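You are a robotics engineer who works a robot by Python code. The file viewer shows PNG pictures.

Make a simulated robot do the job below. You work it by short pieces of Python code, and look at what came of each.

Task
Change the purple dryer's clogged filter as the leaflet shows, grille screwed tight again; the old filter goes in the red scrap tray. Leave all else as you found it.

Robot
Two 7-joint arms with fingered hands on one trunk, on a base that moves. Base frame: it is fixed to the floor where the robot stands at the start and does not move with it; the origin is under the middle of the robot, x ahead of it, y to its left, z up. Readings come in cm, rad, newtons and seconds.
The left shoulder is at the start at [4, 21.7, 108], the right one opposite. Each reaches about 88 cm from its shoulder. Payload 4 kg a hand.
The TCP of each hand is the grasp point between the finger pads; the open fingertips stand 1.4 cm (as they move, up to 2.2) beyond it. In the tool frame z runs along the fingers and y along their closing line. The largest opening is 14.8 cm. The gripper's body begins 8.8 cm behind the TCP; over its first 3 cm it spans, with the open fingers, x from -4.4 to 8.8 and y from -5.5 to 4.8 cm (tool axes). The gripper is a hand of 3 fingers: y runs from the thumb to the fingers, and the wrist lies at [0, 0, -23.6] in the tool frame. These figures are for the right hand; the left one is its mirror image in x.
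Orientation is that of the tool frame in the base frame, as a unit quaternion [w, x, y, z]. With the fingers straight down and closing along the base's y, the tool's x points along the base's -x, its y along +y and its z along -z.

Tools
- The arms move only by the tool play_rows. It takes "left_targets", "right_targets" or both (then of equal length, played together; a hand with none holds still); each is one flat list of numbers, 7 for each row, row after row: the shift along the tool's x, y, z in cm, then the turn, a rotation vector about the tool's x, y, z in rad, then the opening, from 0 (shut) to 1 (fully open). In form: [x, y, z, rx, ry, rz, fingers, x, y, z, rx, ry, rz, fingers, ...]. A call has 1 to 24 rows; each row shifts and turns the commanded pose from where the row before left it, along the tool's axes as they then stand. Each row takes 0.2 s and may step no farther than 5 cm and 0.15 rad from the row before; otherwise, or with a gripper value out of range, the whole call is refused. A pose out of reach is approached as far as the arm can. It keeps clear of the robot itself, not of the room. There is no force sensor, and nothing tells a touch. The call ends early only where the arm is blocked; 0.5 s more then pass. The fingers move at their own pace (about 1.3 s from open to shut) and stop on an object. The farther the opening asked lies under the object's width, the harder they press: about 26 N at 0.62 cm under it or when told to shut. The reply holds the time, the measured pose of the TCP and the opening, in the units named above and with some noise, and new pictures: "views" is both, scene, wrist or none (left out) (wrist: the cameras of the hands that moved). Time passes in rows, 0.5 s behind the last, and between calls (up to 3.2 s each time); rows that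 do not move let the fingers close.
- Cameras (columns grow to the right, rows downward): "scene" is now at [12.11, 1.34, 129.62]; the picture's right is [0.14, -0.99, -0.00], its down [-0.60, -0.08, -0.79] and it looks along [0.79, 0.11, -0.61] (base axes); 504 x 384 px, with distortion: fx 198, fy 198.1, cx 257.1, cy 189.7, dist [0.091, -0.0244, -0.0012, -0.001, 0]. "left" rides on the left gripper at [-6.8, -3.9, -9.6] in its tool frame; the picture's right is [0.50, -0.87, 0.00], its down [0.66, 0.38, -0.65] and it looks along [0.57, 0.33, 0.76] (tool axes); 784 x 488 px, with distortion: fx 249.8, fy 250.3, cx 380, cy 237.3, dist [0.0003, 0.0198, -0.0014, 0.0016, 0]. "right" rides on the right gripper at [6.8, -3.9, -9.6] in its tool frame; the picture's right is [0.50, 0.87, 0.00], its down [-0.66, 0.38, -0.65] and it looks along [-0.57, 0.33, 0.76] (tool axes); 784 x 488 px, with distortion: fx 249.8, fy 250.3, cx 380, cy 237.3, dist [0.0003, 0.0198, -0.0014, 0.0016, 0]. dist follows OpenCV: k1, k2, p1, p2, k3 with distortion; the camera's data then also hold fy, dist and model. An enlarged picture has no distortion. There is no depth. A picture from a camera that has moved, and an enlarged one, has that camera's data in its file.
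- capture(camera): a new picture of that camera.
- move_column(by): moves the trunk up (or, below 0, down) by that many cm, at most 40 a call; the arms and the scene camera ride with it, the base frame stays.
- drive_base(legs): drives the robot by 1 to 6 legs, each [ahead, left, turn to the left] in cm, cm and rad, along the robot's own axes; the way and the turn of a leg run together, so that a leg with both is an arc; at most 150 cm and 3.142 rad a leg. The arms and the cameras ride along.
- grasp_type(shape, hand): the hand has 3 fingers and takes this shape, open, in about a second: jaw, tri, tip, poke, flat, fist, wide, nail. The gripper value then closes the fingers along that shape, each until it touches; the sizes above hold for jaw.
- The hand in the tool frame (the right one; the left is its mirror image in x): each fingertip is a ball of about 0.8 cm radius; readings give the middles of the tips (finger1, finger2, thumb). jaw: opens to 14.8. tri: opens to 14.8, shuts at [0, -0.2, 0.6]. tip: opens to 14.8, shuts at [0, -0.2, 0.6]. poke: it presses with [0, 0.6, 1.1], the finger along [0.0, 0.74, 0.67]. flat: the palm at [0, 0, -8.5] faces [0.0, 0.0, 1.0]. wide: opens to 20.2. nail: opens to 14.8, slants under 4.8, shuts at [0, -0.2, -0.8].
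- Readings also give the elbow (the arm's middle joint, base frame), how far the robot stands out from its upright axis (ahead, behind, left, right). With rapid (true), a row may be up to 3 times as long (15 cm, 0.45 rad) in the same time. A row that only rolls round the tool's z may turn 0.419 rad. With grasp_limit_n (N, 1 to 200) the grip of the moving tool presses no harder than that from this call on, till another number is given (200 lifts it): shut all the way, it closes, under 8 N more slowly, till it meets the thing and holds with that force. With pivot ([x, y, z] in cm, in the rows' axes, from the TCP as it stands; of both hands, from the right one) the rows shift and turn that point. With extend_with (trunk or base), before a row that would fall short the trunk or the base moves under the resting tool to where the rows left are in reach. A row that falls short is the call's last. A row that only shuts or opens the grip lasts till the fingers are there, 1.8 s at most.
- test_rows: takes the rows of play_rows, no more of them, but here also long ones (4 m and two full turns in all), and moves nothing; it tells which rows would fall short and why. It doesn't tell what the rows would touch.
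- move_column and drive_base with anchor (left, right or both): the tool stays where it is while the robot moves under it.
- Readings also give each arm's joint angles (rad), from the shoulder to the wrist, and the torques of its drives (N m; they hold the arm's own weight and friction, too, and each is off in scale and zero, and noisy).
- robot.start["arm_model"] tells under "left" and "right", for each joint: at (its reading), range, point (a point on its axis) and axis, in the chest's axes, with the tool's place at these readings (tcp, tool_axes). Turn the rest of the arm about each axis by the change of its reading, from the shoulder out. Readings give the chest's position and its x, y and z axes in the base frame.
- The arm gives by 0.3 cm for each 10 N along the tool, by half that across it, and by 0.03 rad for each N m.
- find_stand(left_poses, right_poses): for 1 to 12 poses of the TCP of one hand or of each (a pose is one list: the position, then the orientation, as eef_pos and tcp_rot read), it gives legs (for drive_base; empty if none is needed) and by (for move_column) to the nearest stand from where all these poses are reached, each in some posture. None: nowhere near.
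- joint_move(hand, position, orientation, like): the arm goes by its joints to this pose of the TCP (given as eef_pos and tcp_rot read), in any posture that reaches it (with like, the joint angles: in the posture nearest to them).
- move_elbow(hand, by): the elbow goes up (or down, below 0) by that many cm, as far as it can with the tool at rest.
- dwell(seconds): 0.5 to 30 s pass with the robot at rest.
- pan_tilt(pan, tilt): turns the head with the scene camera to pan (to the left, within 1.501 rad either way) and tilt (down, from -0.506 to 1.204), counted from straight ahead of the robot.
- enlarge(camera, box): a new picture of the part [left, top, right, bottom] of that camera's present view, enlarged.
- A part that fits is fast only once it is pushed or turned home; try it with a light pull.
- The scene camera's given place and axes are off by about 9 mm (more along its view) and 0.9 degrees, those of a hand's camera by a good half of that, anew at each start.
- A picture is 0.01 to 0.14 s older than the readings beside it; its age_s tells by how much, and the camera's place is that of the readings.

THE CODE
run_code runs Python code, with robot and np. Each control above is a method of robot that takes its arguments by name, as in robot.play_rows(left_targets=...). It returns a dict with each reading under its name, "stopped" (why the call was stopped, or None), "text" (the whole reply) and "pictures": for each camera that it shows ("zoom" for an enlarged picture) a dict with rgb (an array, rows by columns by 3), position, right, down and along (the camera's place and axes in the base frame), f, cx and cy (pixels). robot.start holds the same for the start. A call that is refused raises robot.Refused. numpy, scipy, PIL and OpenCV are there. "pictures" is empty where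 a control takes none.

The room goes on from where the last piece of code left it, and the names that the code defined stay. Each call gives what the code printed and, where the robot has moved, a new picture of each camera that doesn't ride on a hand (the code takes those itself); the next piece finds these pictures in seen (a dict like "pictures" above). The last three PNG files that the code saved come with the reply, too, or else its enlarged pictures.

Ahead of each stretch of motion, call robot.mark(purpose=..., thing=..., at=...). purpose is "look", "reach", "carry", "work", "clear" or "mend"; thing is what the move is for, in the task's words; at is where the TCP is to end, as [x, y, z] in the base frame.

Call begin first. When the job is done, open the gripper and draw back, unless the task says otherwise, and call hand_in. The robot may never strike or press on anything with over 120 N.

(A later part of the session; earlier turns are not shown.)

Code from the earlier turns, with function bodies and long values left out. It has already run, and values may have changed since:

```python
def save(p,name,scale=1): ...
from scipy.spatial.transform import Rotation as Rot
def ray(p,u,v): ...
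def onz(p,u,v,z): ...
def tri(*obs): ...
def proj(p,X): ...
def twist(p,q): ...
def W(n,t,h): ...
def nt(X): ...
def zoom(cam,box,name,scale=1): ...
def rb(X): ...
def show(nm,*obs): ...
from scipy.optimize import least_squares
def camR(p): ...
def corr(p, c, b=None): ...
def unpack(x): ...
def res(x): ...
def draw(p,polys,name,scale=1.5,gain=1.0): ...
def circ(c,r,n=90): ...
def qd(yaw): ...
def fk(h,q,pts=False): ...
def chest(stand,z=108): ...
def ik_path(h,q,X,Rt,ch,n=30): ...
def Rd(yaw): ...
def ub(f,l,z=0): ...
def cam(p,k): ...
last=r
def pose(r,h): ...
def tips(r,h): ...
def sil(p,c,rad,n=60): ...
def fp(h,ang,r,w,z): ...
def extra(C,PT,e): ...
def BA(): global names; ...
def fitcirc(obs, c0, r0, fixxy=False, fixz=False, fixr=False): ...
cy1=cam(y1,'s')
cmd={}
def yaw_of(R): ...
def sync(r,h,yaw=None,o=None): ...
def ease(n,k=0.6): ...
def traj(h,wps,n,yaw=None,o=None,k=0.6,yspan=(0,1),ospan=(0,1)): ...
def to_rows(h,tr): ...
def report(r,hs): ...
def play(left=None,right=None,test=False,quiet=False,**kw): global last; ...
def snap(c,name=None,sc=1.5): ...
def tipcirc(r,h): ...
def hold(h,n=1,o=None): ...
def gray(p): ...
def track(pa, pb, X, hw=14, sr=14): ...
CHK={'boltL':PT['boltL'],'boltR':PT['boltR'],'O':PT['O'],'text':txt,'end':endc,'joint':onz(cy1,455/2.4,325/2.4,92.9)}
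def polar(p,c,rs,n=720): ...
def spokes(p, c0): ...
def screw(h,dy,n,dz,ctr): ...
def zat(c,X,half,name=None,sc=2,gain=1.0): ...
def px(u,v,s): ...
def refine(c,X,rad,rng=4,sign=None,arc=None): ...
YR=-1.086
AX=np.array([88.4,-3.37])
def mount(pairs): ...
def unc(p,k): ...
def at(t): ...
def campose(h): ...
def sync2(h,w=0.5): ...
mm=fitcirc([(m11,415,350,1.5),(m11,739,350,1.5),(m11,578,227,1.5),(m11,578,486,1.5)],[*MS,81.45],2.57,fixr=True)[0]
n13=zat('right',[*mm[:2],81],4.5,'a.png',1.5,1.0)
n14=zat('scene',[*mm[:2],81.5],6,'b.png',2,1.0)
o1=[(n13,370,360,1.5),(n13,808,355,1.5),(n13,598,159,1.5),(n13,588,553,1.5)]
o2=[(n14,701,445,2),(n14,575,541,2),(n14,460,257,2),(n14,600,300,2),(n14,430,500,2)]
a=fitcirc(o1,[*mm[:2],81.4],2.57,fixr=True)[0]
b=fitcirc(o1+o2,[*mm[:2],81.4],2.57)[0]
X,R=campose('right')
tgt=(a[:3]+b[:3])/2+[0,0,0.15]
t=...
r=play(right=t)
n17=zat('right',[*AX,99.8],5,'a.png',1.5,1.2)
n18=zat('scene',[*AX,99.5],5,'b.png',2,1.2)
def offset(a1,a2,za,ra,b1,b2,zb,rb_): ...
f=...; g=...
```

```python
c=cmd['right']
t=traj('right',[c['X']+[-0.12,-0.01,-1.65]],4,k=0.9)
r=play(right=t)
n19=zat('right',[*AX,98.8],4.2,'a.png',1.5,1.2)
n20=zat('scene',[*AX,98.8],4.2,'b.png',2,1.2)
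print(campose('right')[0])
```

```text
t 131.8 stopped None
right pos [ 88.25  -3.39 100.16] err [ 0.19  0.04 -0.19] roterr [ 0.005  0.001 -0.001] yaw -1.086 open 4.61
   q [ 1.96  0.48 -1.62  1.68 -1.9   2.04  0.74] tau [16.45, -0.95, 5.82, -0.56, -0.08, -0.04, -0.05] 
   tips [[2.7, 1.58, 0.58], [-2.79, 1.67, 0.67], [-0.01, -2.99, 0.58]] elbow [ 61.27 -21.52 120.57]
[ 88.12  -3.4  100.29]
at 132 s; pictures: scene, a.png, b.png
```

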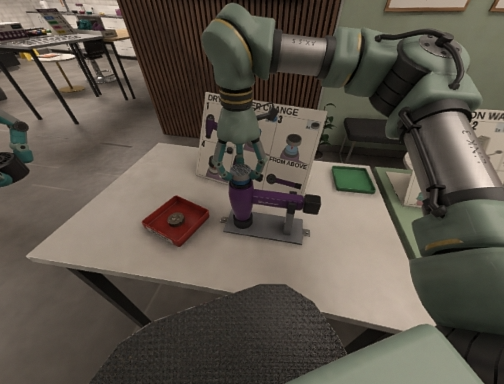

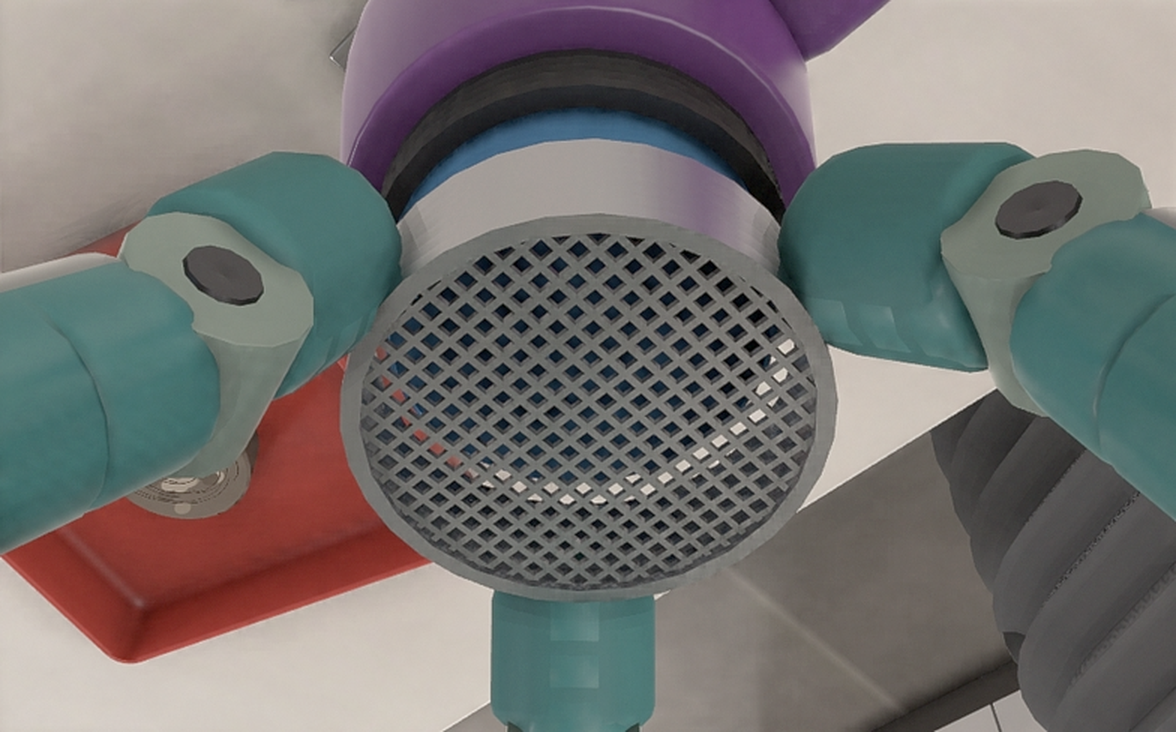

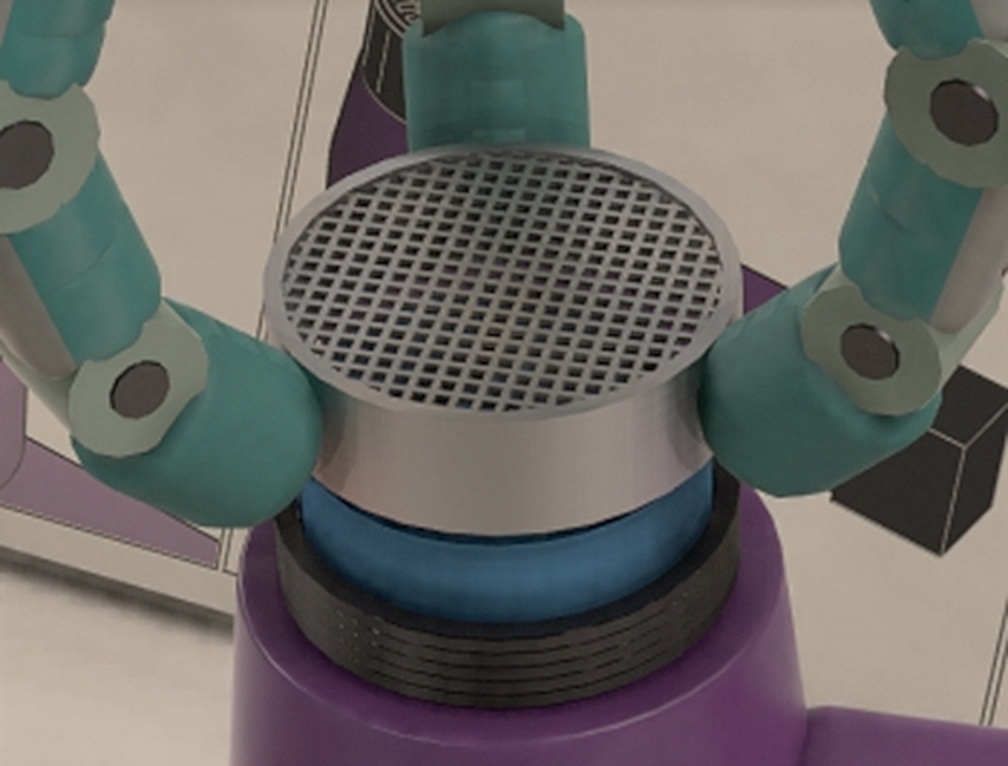

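```python
f,g=offset([(n19,340,412,1.5),(n19,836,405,1.5),(n19,595,213,1.5),(n19,588,601,1.5)],[(n20,263,287,2),(n20,742,278,2),(n20,510,142,2),(n20,500,420,2)],100.15,2.56,
 [(n19,590,108,1.5),(n19,490,127,1.5),(n19,690,130,1.5),(n19,440,160,1.5),(n19,740,168,1.5)],[(n20,510,624,2),(n20,400,606,2),(n20,620,604,2),(n20,297,510,2),(n20,718,505,2)],97.25,2.365)
draw(n20,[circ(f[:3],f[3]),circ(f[:3]-[0,0,1.5],f[3]),circ(g[:3],g[3]),circ([*f[:2],97.25],2.62)],'b.png',2,1.8)
```

```text
held (array([ 88.28,  -3.39, 100.14,   2.57]), array([ 0.02,  0.01,  0.02,  0.02,  0.01,  0.02, -0.05, -0.04])) 
seat (array([88.36, -3.41, 97.26,  2.39]), array([-0.03,  0.01,  0.  ,  0.02,  0.01, -0.  , -0.03,  0.04,  0.01, -0.02]))
hand [ 88.28  -3.4  100.14   2.57] [88.36 -3.41 97.26  2.39] [ 0.07 -0.02]
scene [ 88.29  -3.38 100.14   2.57] [88.36 -3.4  97.26  2.39] [ 0.07 -0.02]
at 132 s; pictures: b.png
```

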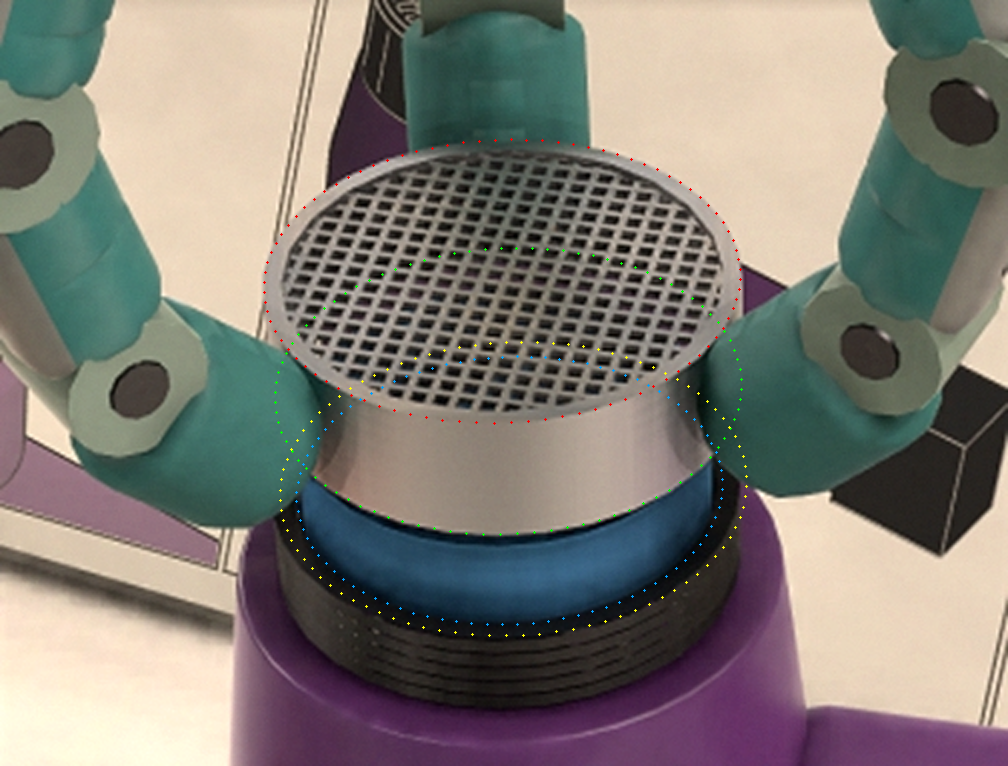

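```python
robot.mark(purpose="work", thing="mesh screen (seat it)", at=[88.25,-3.42,98.8])
c=cmd['right']
t=[(c['X']+[0.04,-0.05,-dz],YR,0.0) for dz in (0.15,0.4,0.7,1.05,1.35,1.58)]
r=play(right=t)
n21=zat('right',[*AX,98.5],4.5,'a.png',1.5,1.2)
n22=zat('scene',[*AX,98.5],4.5,'b.png',2,1.2)
print(campose('right')[0])
```

```text
t 133.2 stopped None
right pos [88.26 -3.52 98.81] err [ 0.16 -0.04  0.04] roterr [ 0.003  0.001 -0.003] yaw -1.086 open 4.63
   q [ 1.94  0.48 -1.63  1.7  -1.91  2.02  0.76] tau [15.38, -1.14, 5.15, -0.21, -0.02, -0.02, -0.05] 
   tips [[2.7, 1.58, 0.58], [-2.78, 1.65, 0.59], [-0.03, -2.88, 0.63]] elbow [ 61.02 -21.05 119.74]
[88.14 -3.45 98.85]
at 133 s; pictures: scene, a.png, b.png
```

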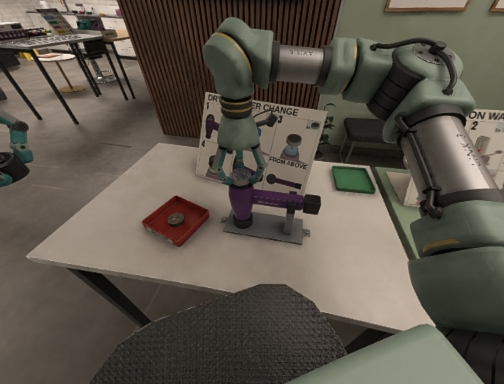

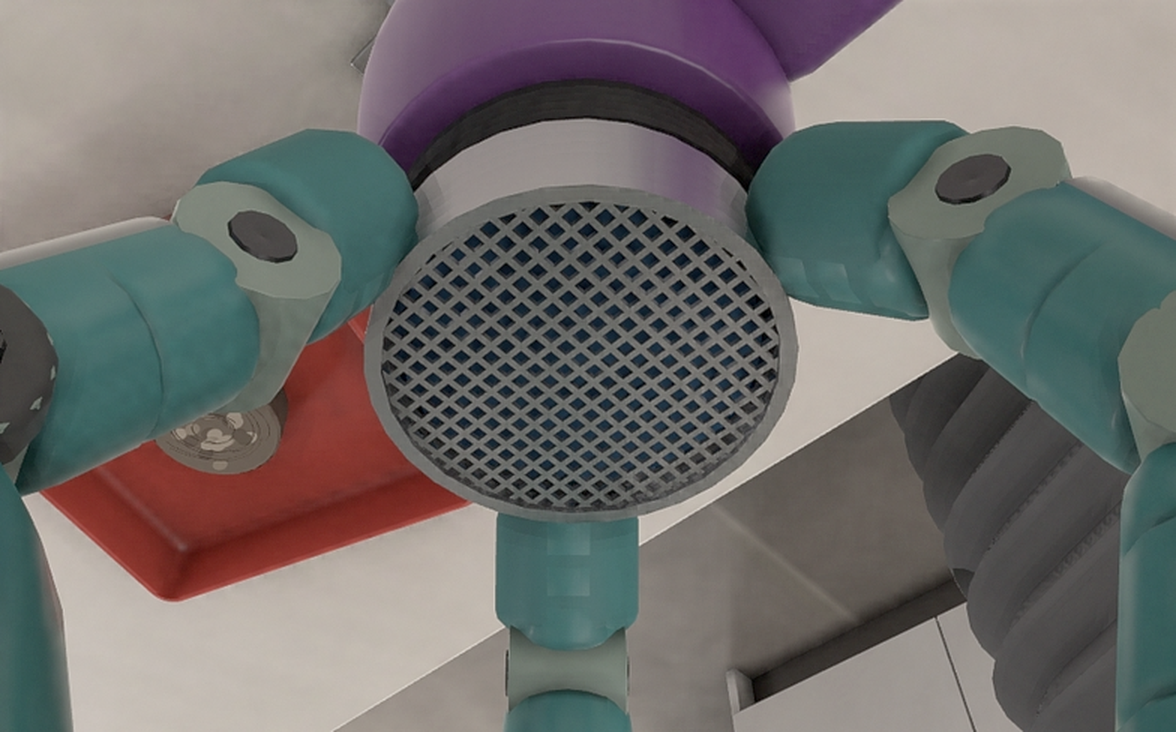

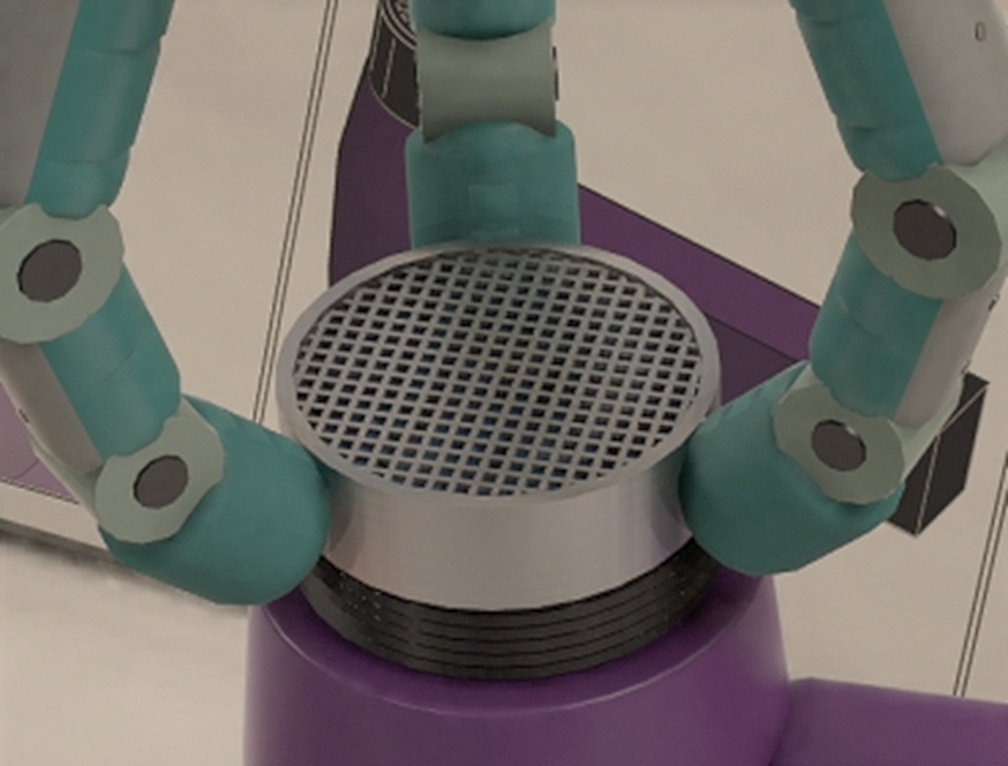

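```python
WAIT=ub(61,-20,109)
robot.mark(purpose="clear", thing="mesh screen", at=[float(v) for v in WAIT])
c=cmd['right']
t=[(c['X'],YR,6.6/14.8)]+[(c['X']+[0,0,dz],YR,6.8/14.8) for dz in (0.8,2.2,4.0)]
r=play(right=t)
n23=zat('scene',[*AX,98.5],4.5,'c.png',2,1.2)
robot.mark(purpose="carry", thing="grille", at=[88.1,-3.3,99.2])
sync2('left');sync2('right')
yl=cmd['left']['yaw']; gx=np.r_[88.35,-3.4,0]-Rd(yl)@np.array([-0.1,0.25,0]); print(gx)
tr_=traj('right',[ub(60.4,-2,106.5),WAIT],9,yaw=YR-0.35,o=8/14.8); tr_+=[tr_[-1]]*7
tl=traj('left',[ub(55,18,106.5),[gx[0]+.6,gx[1]-1.5,104.5],[gx[0],gx[1],102.7]],16,k=0.8)
print([round(float(np.linalg.norm((a[0]-b[0])[:2])),1) for a,b in zip(tl,tr_)])
r=play(left=tl,right=tr_)
n24=zat('right',[*AX,100.5],6,'a.png',1.5,1.3)
n25=zat('scene',[*AX,100.5],6,'b.png',2,1.3)
```

```text
t 135.4 stopped None
right pos [ 88.25  -3.45 102.67] err [ 0.15  0.03 -0.1 ] roterr [ 0.003  0.001 -0.003] yaw -1.086 open 6.69
   q [ 2.01  0.47 -1.63  1.64 -1.87  2.08  0.69] tau [16.65, -1.91, 5.39, -1.25, 0.06, 0.1, -0.11] 
   tips [[3.61, 2.06, 0.61], [-3.54, 2.12, 0.59], [0.03, -4.12, 0.57]] elbow [ 60.07 -21.22 122.19]
[88.09 -3.32  0.  ]
[40.3, 41.0, 41.8, 42.6, 43.3, 43.8, 43.8, 43.1, 41.6, 38.3, 35.1, 32.2, 29.9, 28.2, 27.2, 26.6]
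t 139.9 stopped None
left pos [ 88.12  -3.25 102.67] err [ 0.027  0.069 -0.03 ] roterr [ 0.  0. -0.] yaw -1.497 open 5.64
   q [ 1.98 -0.12 -1.58  1.14 -1.88  2.07 -0.05] tau [16.62, 3.75, 4.78, -1.25, 0.07, 0.17, 0.11] 
   tips [[-3.18, 1.51, 0.43], [3.18, 1.42, 0.46], [0.05, -3.38, 0.45]] elbow [ 38.07  23.75 122.27]
right pos [ 82.22  22.69 108.89] err [-0.122  0.029 -0.11 ] roterr [-0.005 -0.006  0.002] yaw -1.436 open 7.89
   q [ 2.43  1.1  -1.82  1.93 -1.97  2.46  0.49] tau [9.39, -9.21, 4.65, -1.39, -0.01, 0.06, -0.12] 
   tips [[4.15, 2.39, 0.69], [-4.18, 2.37, 0.69], [0.03, -4.87, 0.63]] elbow [ 53.28 -45.18 121.92]
at 140 s; pictures: scene, c.png, a.png, b.png
```

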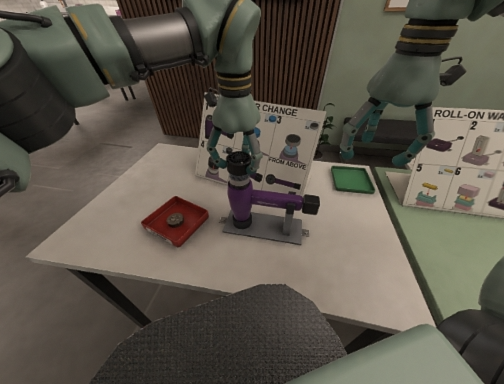

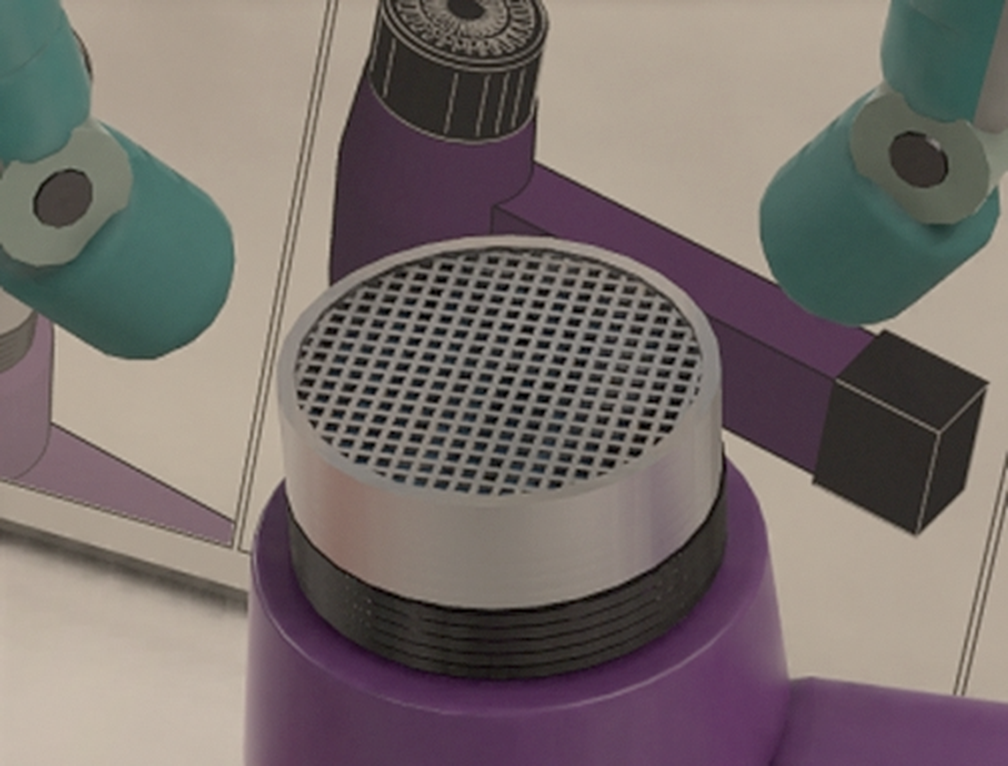

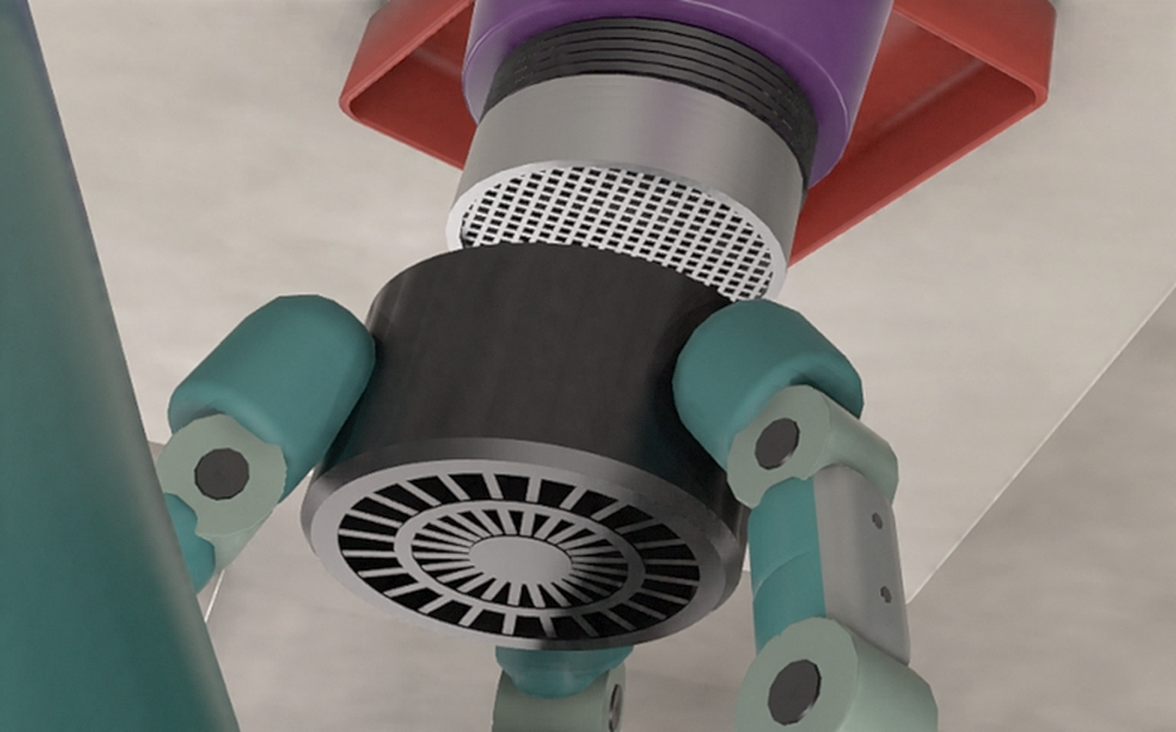

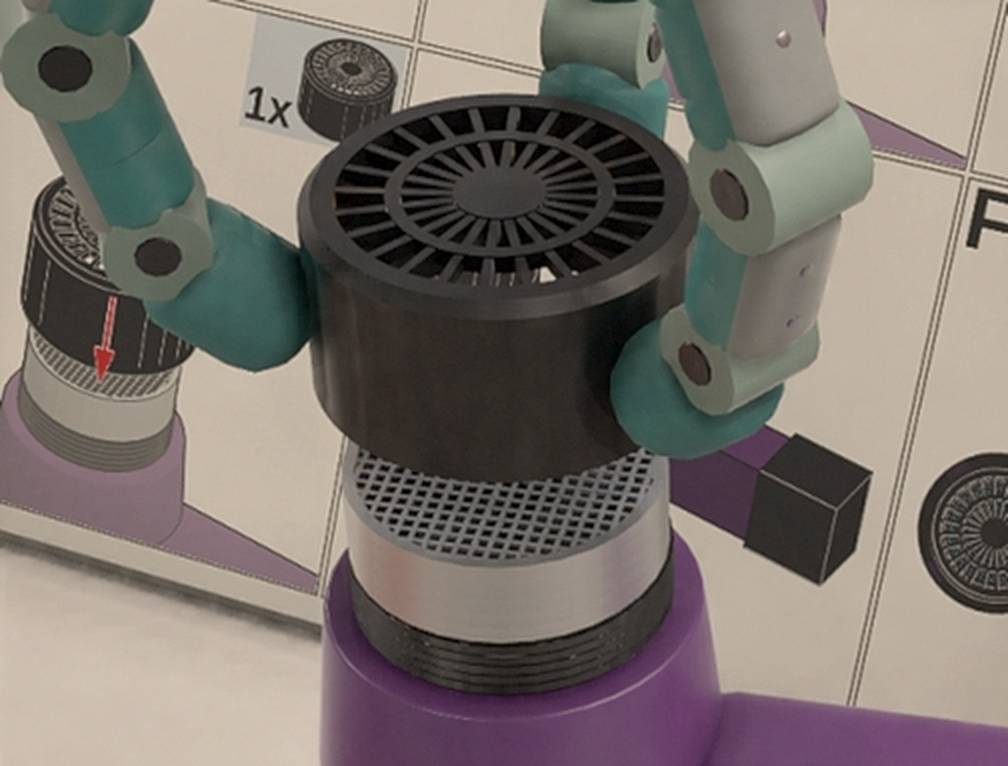

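```python
hub,e=tri((n24,*px(521,562,1.5)),(n25,*px(499,192,2)));print('hub',hub,e)
mt=fitcirc([(n24,447,235,1.5),(n24,788,268,1.5),(n24,590,161,1.5),(n24,700,181,1.5),(n24,490,175,1.5),(n25,345,478,2),(n25,668,470,2),(n25,505,567,2),(n25,400,546,2),(n25,610,543,2)],[*AX,98.76],2.56)[0];print('mesh',mt)
def fittilt(rings,c0):
    # rings: (depth below hub, radius or None, obs)
    def f(x):
        n=np.array([x[3],x[4],1.]);n/=np.linalg.norm(n);out=[]
        for k,(dz,rad,obs) in enumerate(rings):
            c=x[:3]-n*(dz+x[5+2*k])
            for cm,u,v,s in obs:
                o,d=ray(cm,*px(u,v,s)); p=o+d*((c-o)@n)/(d@n); out.append((np.linalg.norm(p-c)-(rad+x[6+2*k]))/0.03)
            out+=[x[5+2*k]/(0.003 if k==0 else 0.05),x[6+2*k]/0.05]
        out+=list((x[:3]-c0)/0.03)
        return out
    s=least_squares(f,np.r_[c0,0,0,np.zeros(2*len(rings))]);return s.x,s.fun
x,fu=fittilt([(0,2.44,[(n24,338,530,1.5),(n24,698,578,1.5),(n24,490,472,1.5),(n24,560,639,1.5),(n25,333,195,2),(n25,664,190,2),(n25,505,106,2),(n25,497,285,2)]),
 (3.13,2.97,[(n24,540,243,1.5),(n24,420,264,1.5),(n24,385,287,1.5),(n24,660,263,1.5),(n24,720,292,1.5),(n25,505,483,2),(n25,400,463,2),(n25,340,429,2),(n25,610,464,2)])],hub)
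with np.printoptions(precision=3): print(x,fu)
n=np.array([x[3],x[4],1]); print('bottom centre',x[:3]-n*3.13)
draw(n25,[circ(hub-[0,0,.17],2.97),circ(hub-[0,0,3.13],2.97),circ(mt[:3],mt[3])],'b.png',2,1.8)
draw(n24,[circ(hub-[0,0,.17],2.97),circ(hub-[0,0,3.13],2.97),circ(mt[:3],mt[3])],'a.png',1.5,1.6)
```

```text
hub [ 88.14  -3.39 103.61] [0.09, 0.09]
mesh [88.36 -3.38 98.69  2.54]
[ 88.045  -3.363 103.578  -0.      0.035   0.     -0.035   0.044  -0.082] [-2.242  4.41   1.817 -4.735  4.594 -1.473  2.863 -5.654  0.05  -0.699 -0.115 -1.358 -1.508  3.101  4.563 -2.864 -2.075  2.067 -2.792  0.872 -1.633
 -3.129  0.877 -1.052]
bottom centre [ 88.05  -3.47 100.45]
at 140 s; pictures: b.png, a.png
```

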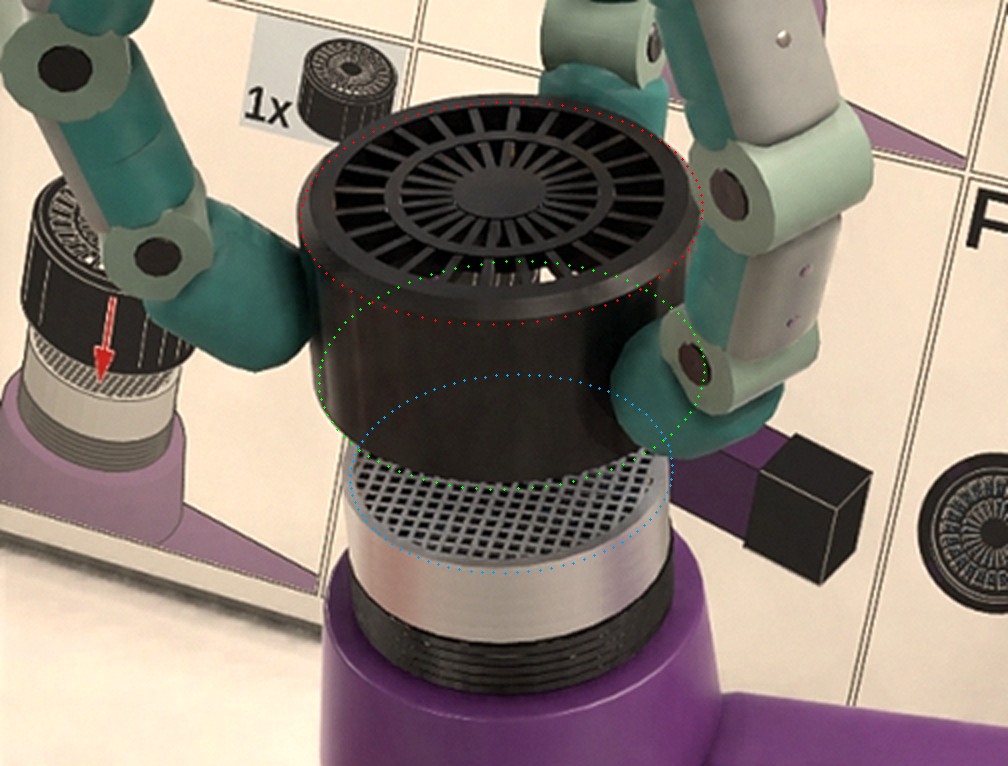

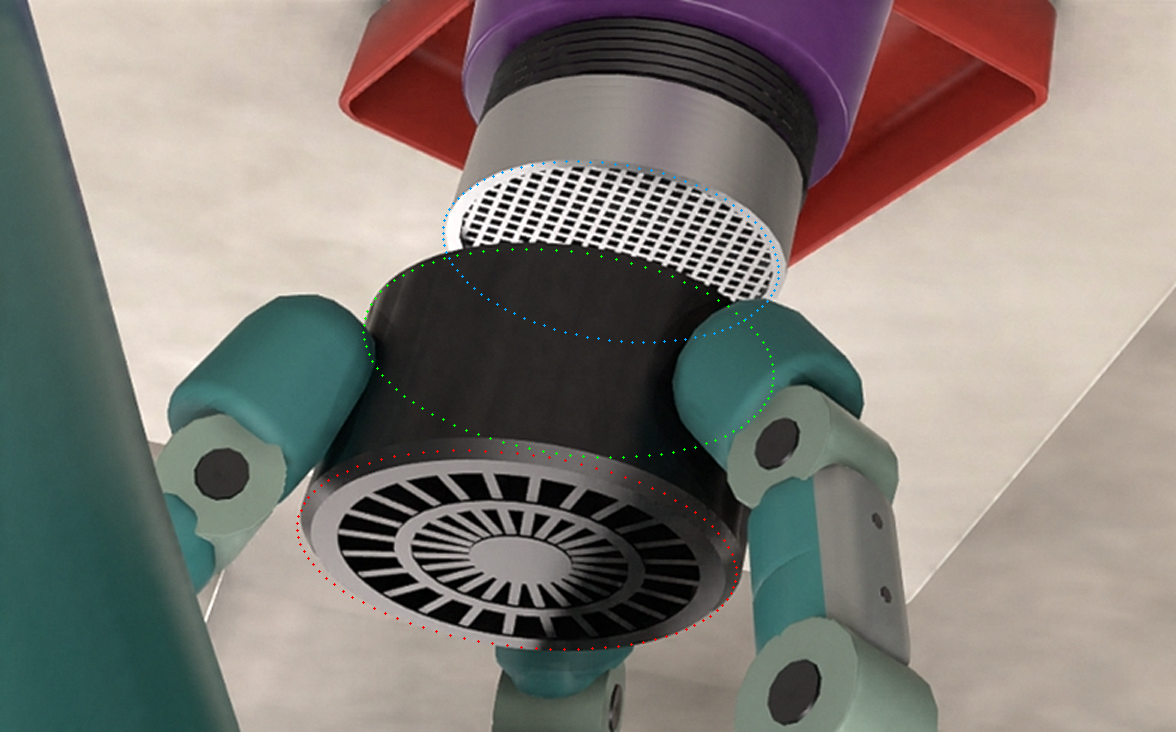

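```python
ms=fitcirc([(n25,345,478,2),(n25,668,470,2),(n25,505,567,2),(n25,400,546,2),(n25,610,543,2)],[*AX,98.76],2.56,fixz=True,fixr=True)[0]
mr=fitcirc([(n24,447,235,1.5),(n24,788,268,1.5),(n24,590,161,1.5),(n24,700,181,1.5),(n24,490,175,1.5)],[*AX,98.76],2.56,fixz=True,fixr=True)[0];print(ms,mr)
n24b=dict(n24,position=n24['position']+(ms[:3]-mr[:3]))
hub,e=tri((n24b,*px(521,562,1.5)),(n25,*px(499,192,2)));print('hub',hub,e)
x,fu=fittilt([(0,2.44,[(n24b,338,530,1.5),(n24b,698,578,1.5),(n24b,490,472,1.5),(n24b,560,639,1.5),(n25,333,195,2),(n25,664,190,2),(n25,505,106,2),(n25,497,285,2)]),
 (3.13,2.97,[(n24b,540,243,1.5),(n24b,420,264,1.5),(n24b,385,287,1.5),(n24b,660,263,1.5),(n24b,720,292,1.5),(n25,505,483,2),(n25,400,463,2),(n25,340,429,2),(n25,610,464,2)])],hub)
with np.printoptions(precision=3): print(x,fu)
n=np.array([x[3],x[4],1]); print('bottom centre',x[:3]-n*3.13)
l12=zat('left',hub,5,'c.png',1.5,1.5)
draw(n25,[circ(hub-[0,0,.2],2.97),circ(hub-[0,0,3.13],2.97),circ(ms[:3],ms[3])],'b.png',2,1.8)
draw(n24b,[circ(hub-[0,0,.2],2.97),circ(hub-[0,0,3.13],2.97),circ(ms[:3],ms[3])],'a.png',1.5,1.6)
```

```text
[88.34 -3.46 98.76  2.56] [88.39 -3.18 98.76  2.56]
hub [ 88.06  -3.46 103.63] [0.02, 0.02]
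[ 88.035  -3.451 103.608  -0.007   0.009   0.     -0.008  -0.012  -0.027] [-0.239 -0.139  1.219 -1.538  1.308 -0.235  1.302 -1.779  0.085 -0.166 -1.087 -1.275 -0.403  0.701  0.502  0.624 -1.253  0.871  0.999 -0.231 -0.536
 -0.71   0.239 -0.719]
bottom centre [ 88.06  -3.48 100.48]
at 140 s; pictures: c.png, b.png, a.png
```

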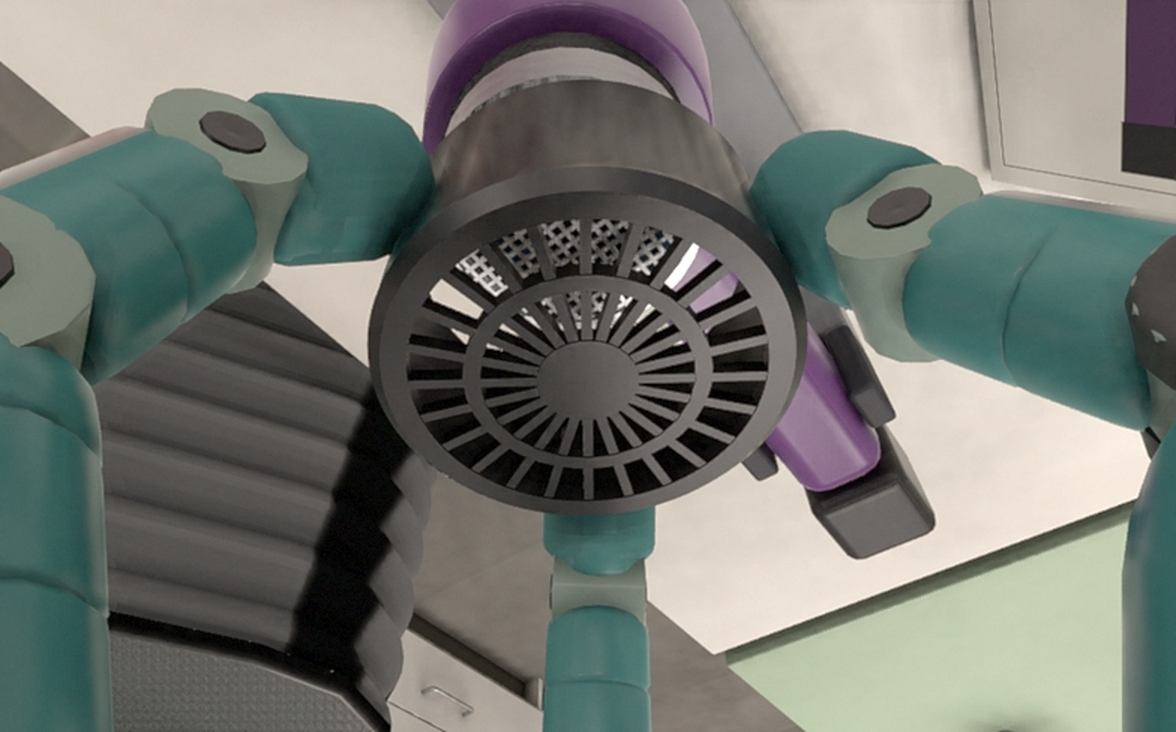

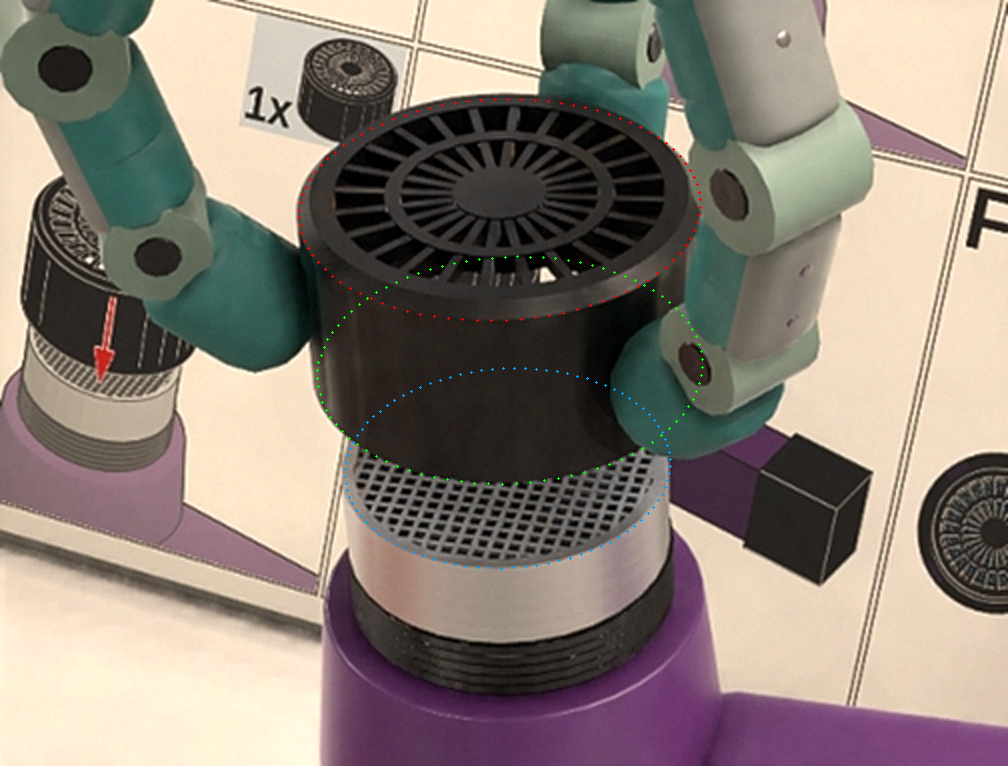

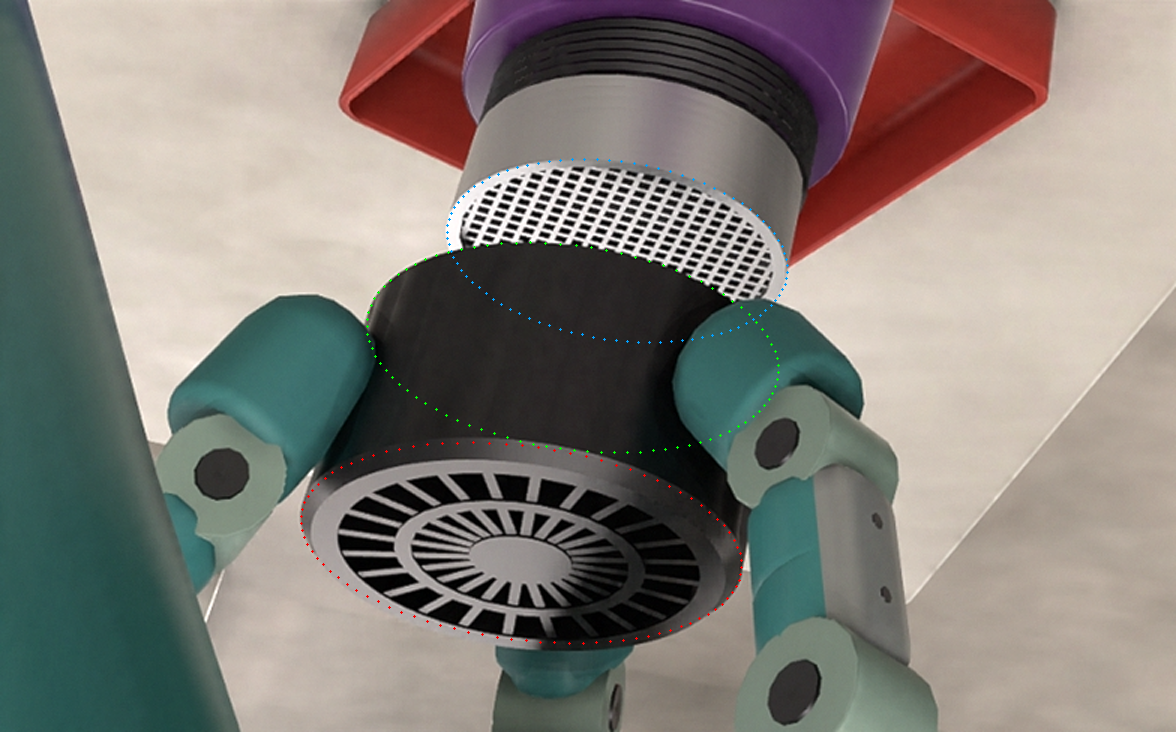

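```python
c=cmd['left']
t=traj('left',[c['X']+[0.29,0.0,-1.4]],4,k=0.9)
r=play(left=t)
n26=zat('right',[*AX,99.8],5.5,'a.png',1.5,1.3)
n27=zat('scene',[*AX,99.8],5.5,'b.png',2,1.3)
```

```text
t 141.3 stopped None
left pos [ 88.49  -3.32 101.24] err [ 0.107 -0.001 -0.06 ] roterr [ 0.  0. -0.] yaw -1.497 open 5.64
   q [ 1.95 -0.1  -1.58  1.19 -1.89  2.04 -0.01] tau [15.72, 3.28, 5.18, -1.01, -0.07, -0.03, 0.18] 
   tips [[-3.18, 1.51, 0.43], [3.18, 1.42, 0.46], [0.05, -3.38, 0.45]] elbow [ 38.44  24.68 121.56]
at 141 s; pictures: scene, a.png, b.png
```

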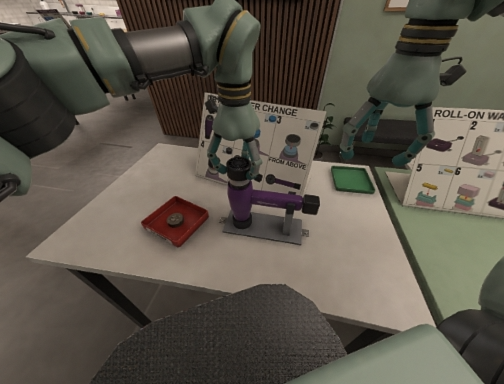

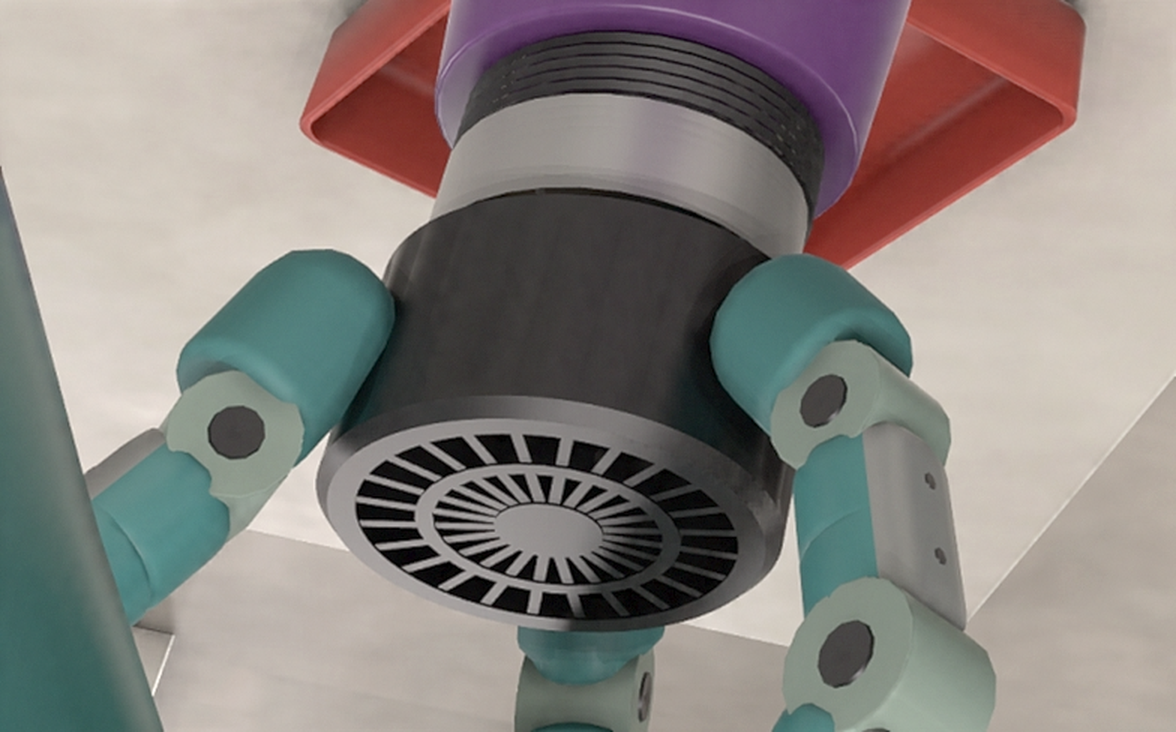

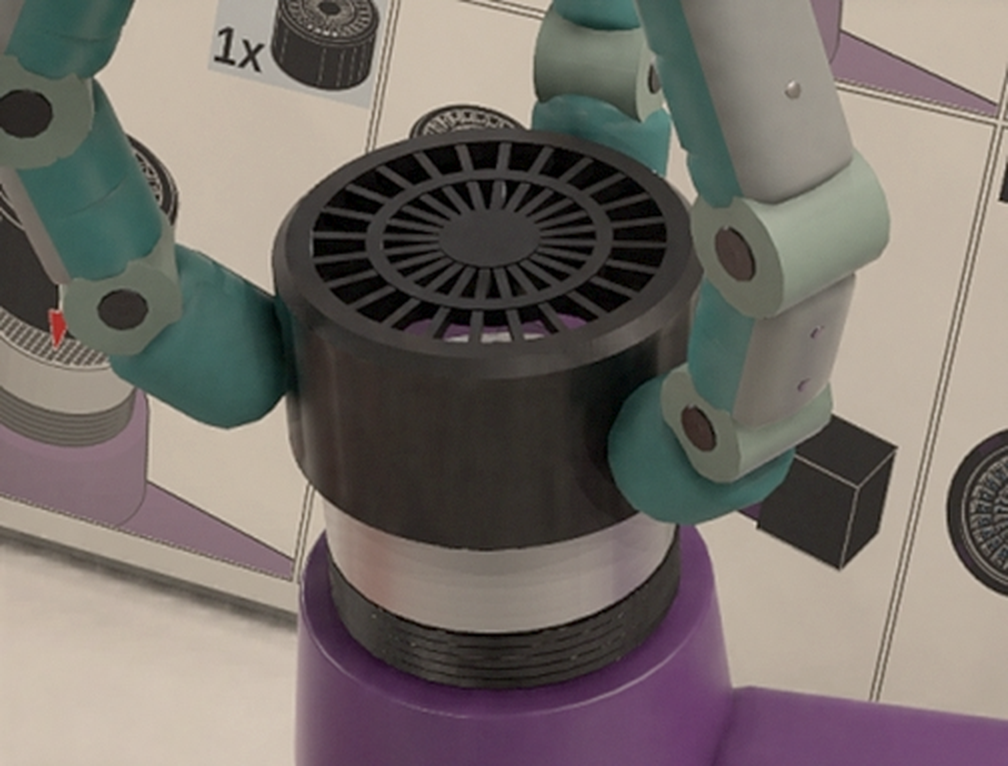

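```python
ms=fitcirc([(n27,505,633,2),(n27,400,612,2),(n27,610,609,2),(n27,345,575,2),(n27,665,567,2)],[*AX,97.26],2.56,fixz=True,fixr=True)[0]
mr=fitcirc([(n26,595,93,1.5),(n26,500,110,1.5),(n26,700,112,1.5),(n26,780,160,1.5),(n26,463,137,1.5)],[*AX,97.26],2.56,fixz=True,fixr=True)[0];print(ms,mr)
n26b=dict(n26,position=n26['position']+(ms[:3]-mr[:3]))
hub,e=tri((n26b,*px(549,531,1.5)),(n27,*px(489,237,2)));print('hub',hub,e,'offset',ms[:2]-hub[:2])
draw(n27,[circ(hub-[0,0,.2],2.97),circ(hub-[0,0,3.13],2.97),circ(ms[:3],ms[3])],'b.png',2,1.8)
draw(n26b,[circ(hub-[0,0,.2],2.97),circ(hub-[0,0,3.13],2.97),circ(ms[:3],ms[3])],'a.png',1.5,1.6)
print(campose('left')[0],spokes(n27,hub))
```

```text
[88.37 -3.37 97.26  2.56] [88.37 -3.19 97.26  2.56]
hub [ 88.4   -3.35 102.28] [0.04, 0.04] offset [-0.03 -0.02]
[ 88.29  -3.48 101.28] (array([88.38, -3.36]), np.float64(5.56), np.float64(7.83))
at 141 s; pictures: b.png, a.png
```

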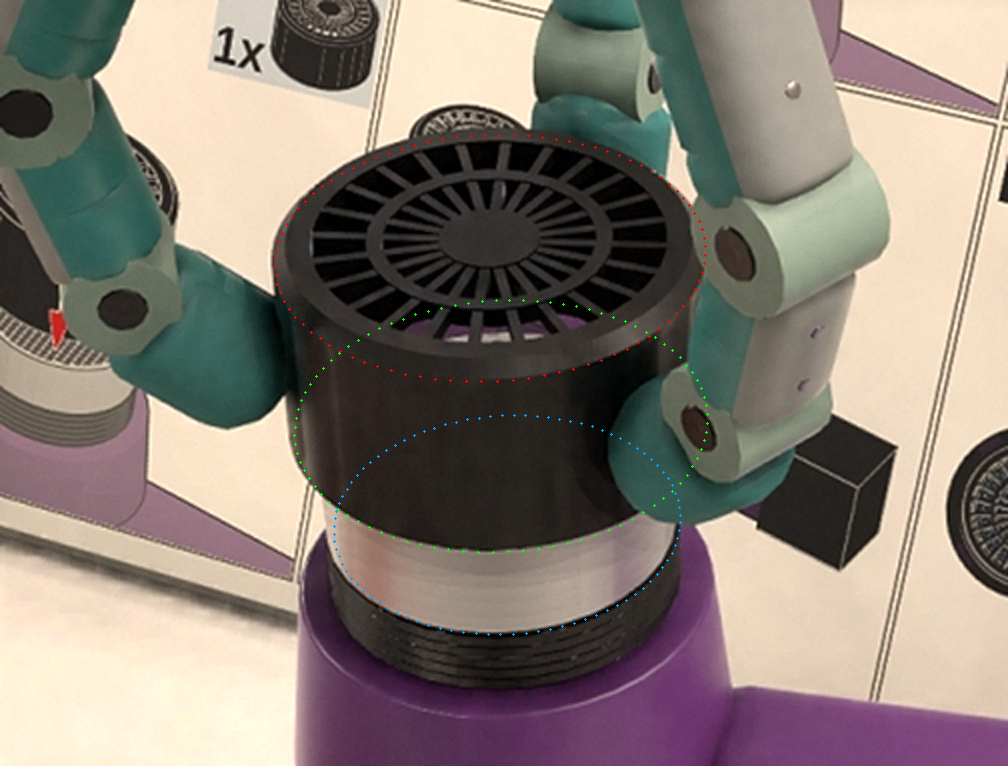

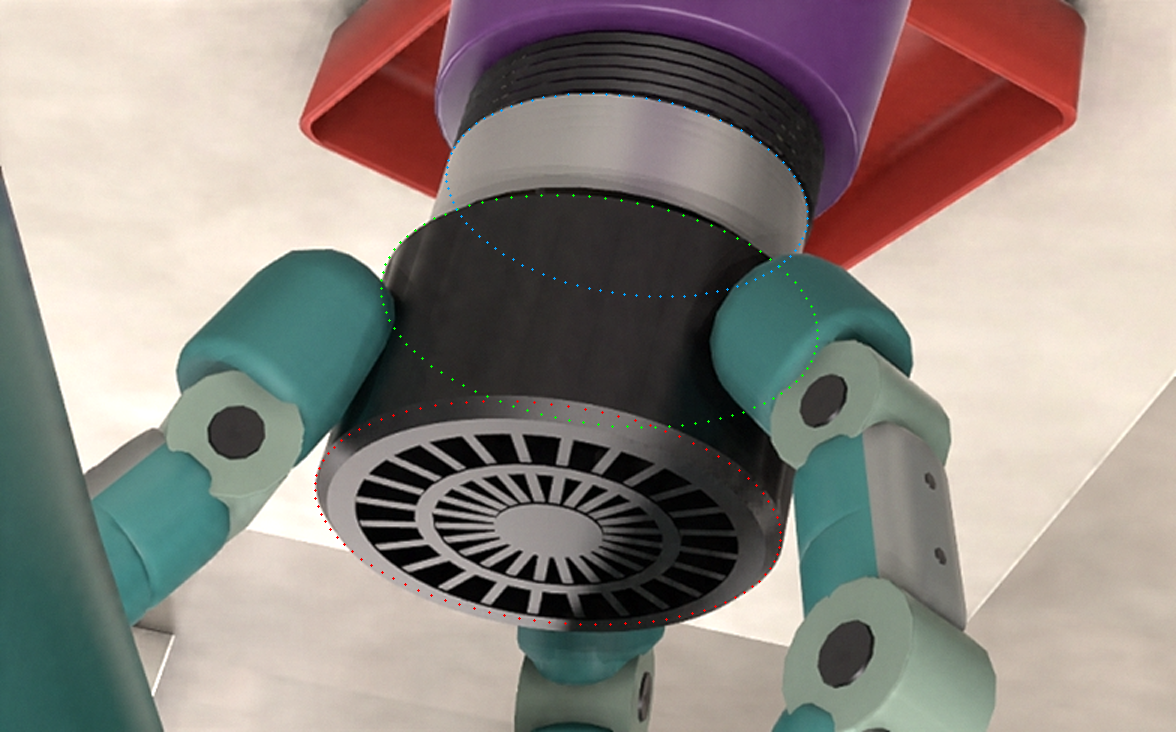

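```python
c=cmd['left']
t=[(c['X']+[-0.04,-0.03,-dz],c['yaw'],0.0) for dz in (0.25,0.6,1.05,1.5,1.9,2.2,2.45)]
r=play(left=t)
print(campose('left')[0],tipcirc(r,'left'))
n28=zat('right',[*AX,98],5.5,'a.png',1.5,1.3)
n29=zat('scene',[*AX,96.5],5,'b.png',2,1.3)
w9=cam(robot.enlarge(camera='scene',box=[212,150,324,236])['pictures']['zoom'],'s')
for k,X in CHK.items(): print(k,track(cy1,w9,X,sr=24))
```

```text
t 143.1 stopped None
left pos [88.27 -3.4  98.98] err [-0.073 -0.051  0.13 ] roterr [ 0.001  0.001 -0.   ] yaw -1.497 open 5.63
   q [ 1.91 -0.09 -1.59  1.23 -1.9   2.    0.04] tau [15.72, 2.68, 4.84, -1.51, -0.17, -0.12, 0.14] 
   tips [[-3.18, 1.51, 0.43], [3.18, 1.42, 0.46], [0.05, -3.38, 0.45]] elbow [ 38.14  24.88 119.9 ]
[88.4  -3.36 98.78] (array([-0.02,  0.09,  0.45]), np.float64(5.333075999016758), array([88.36, -3.41, 98.53]))
boltL (array([-0.  , -0.01]), 0.93)
boltR (array([ 0.  , -0.01]), 0.97)
O (array([ 0.  , -0.01]), 0.72)
text (array([-0.07, -0.06]), 0.98)
end (array([-0.08, -0.08]), 0.99)
joint (array([-0.07, -0.05]), 0.99)
at 143 s; pictures: scene, a.png, b.png
```

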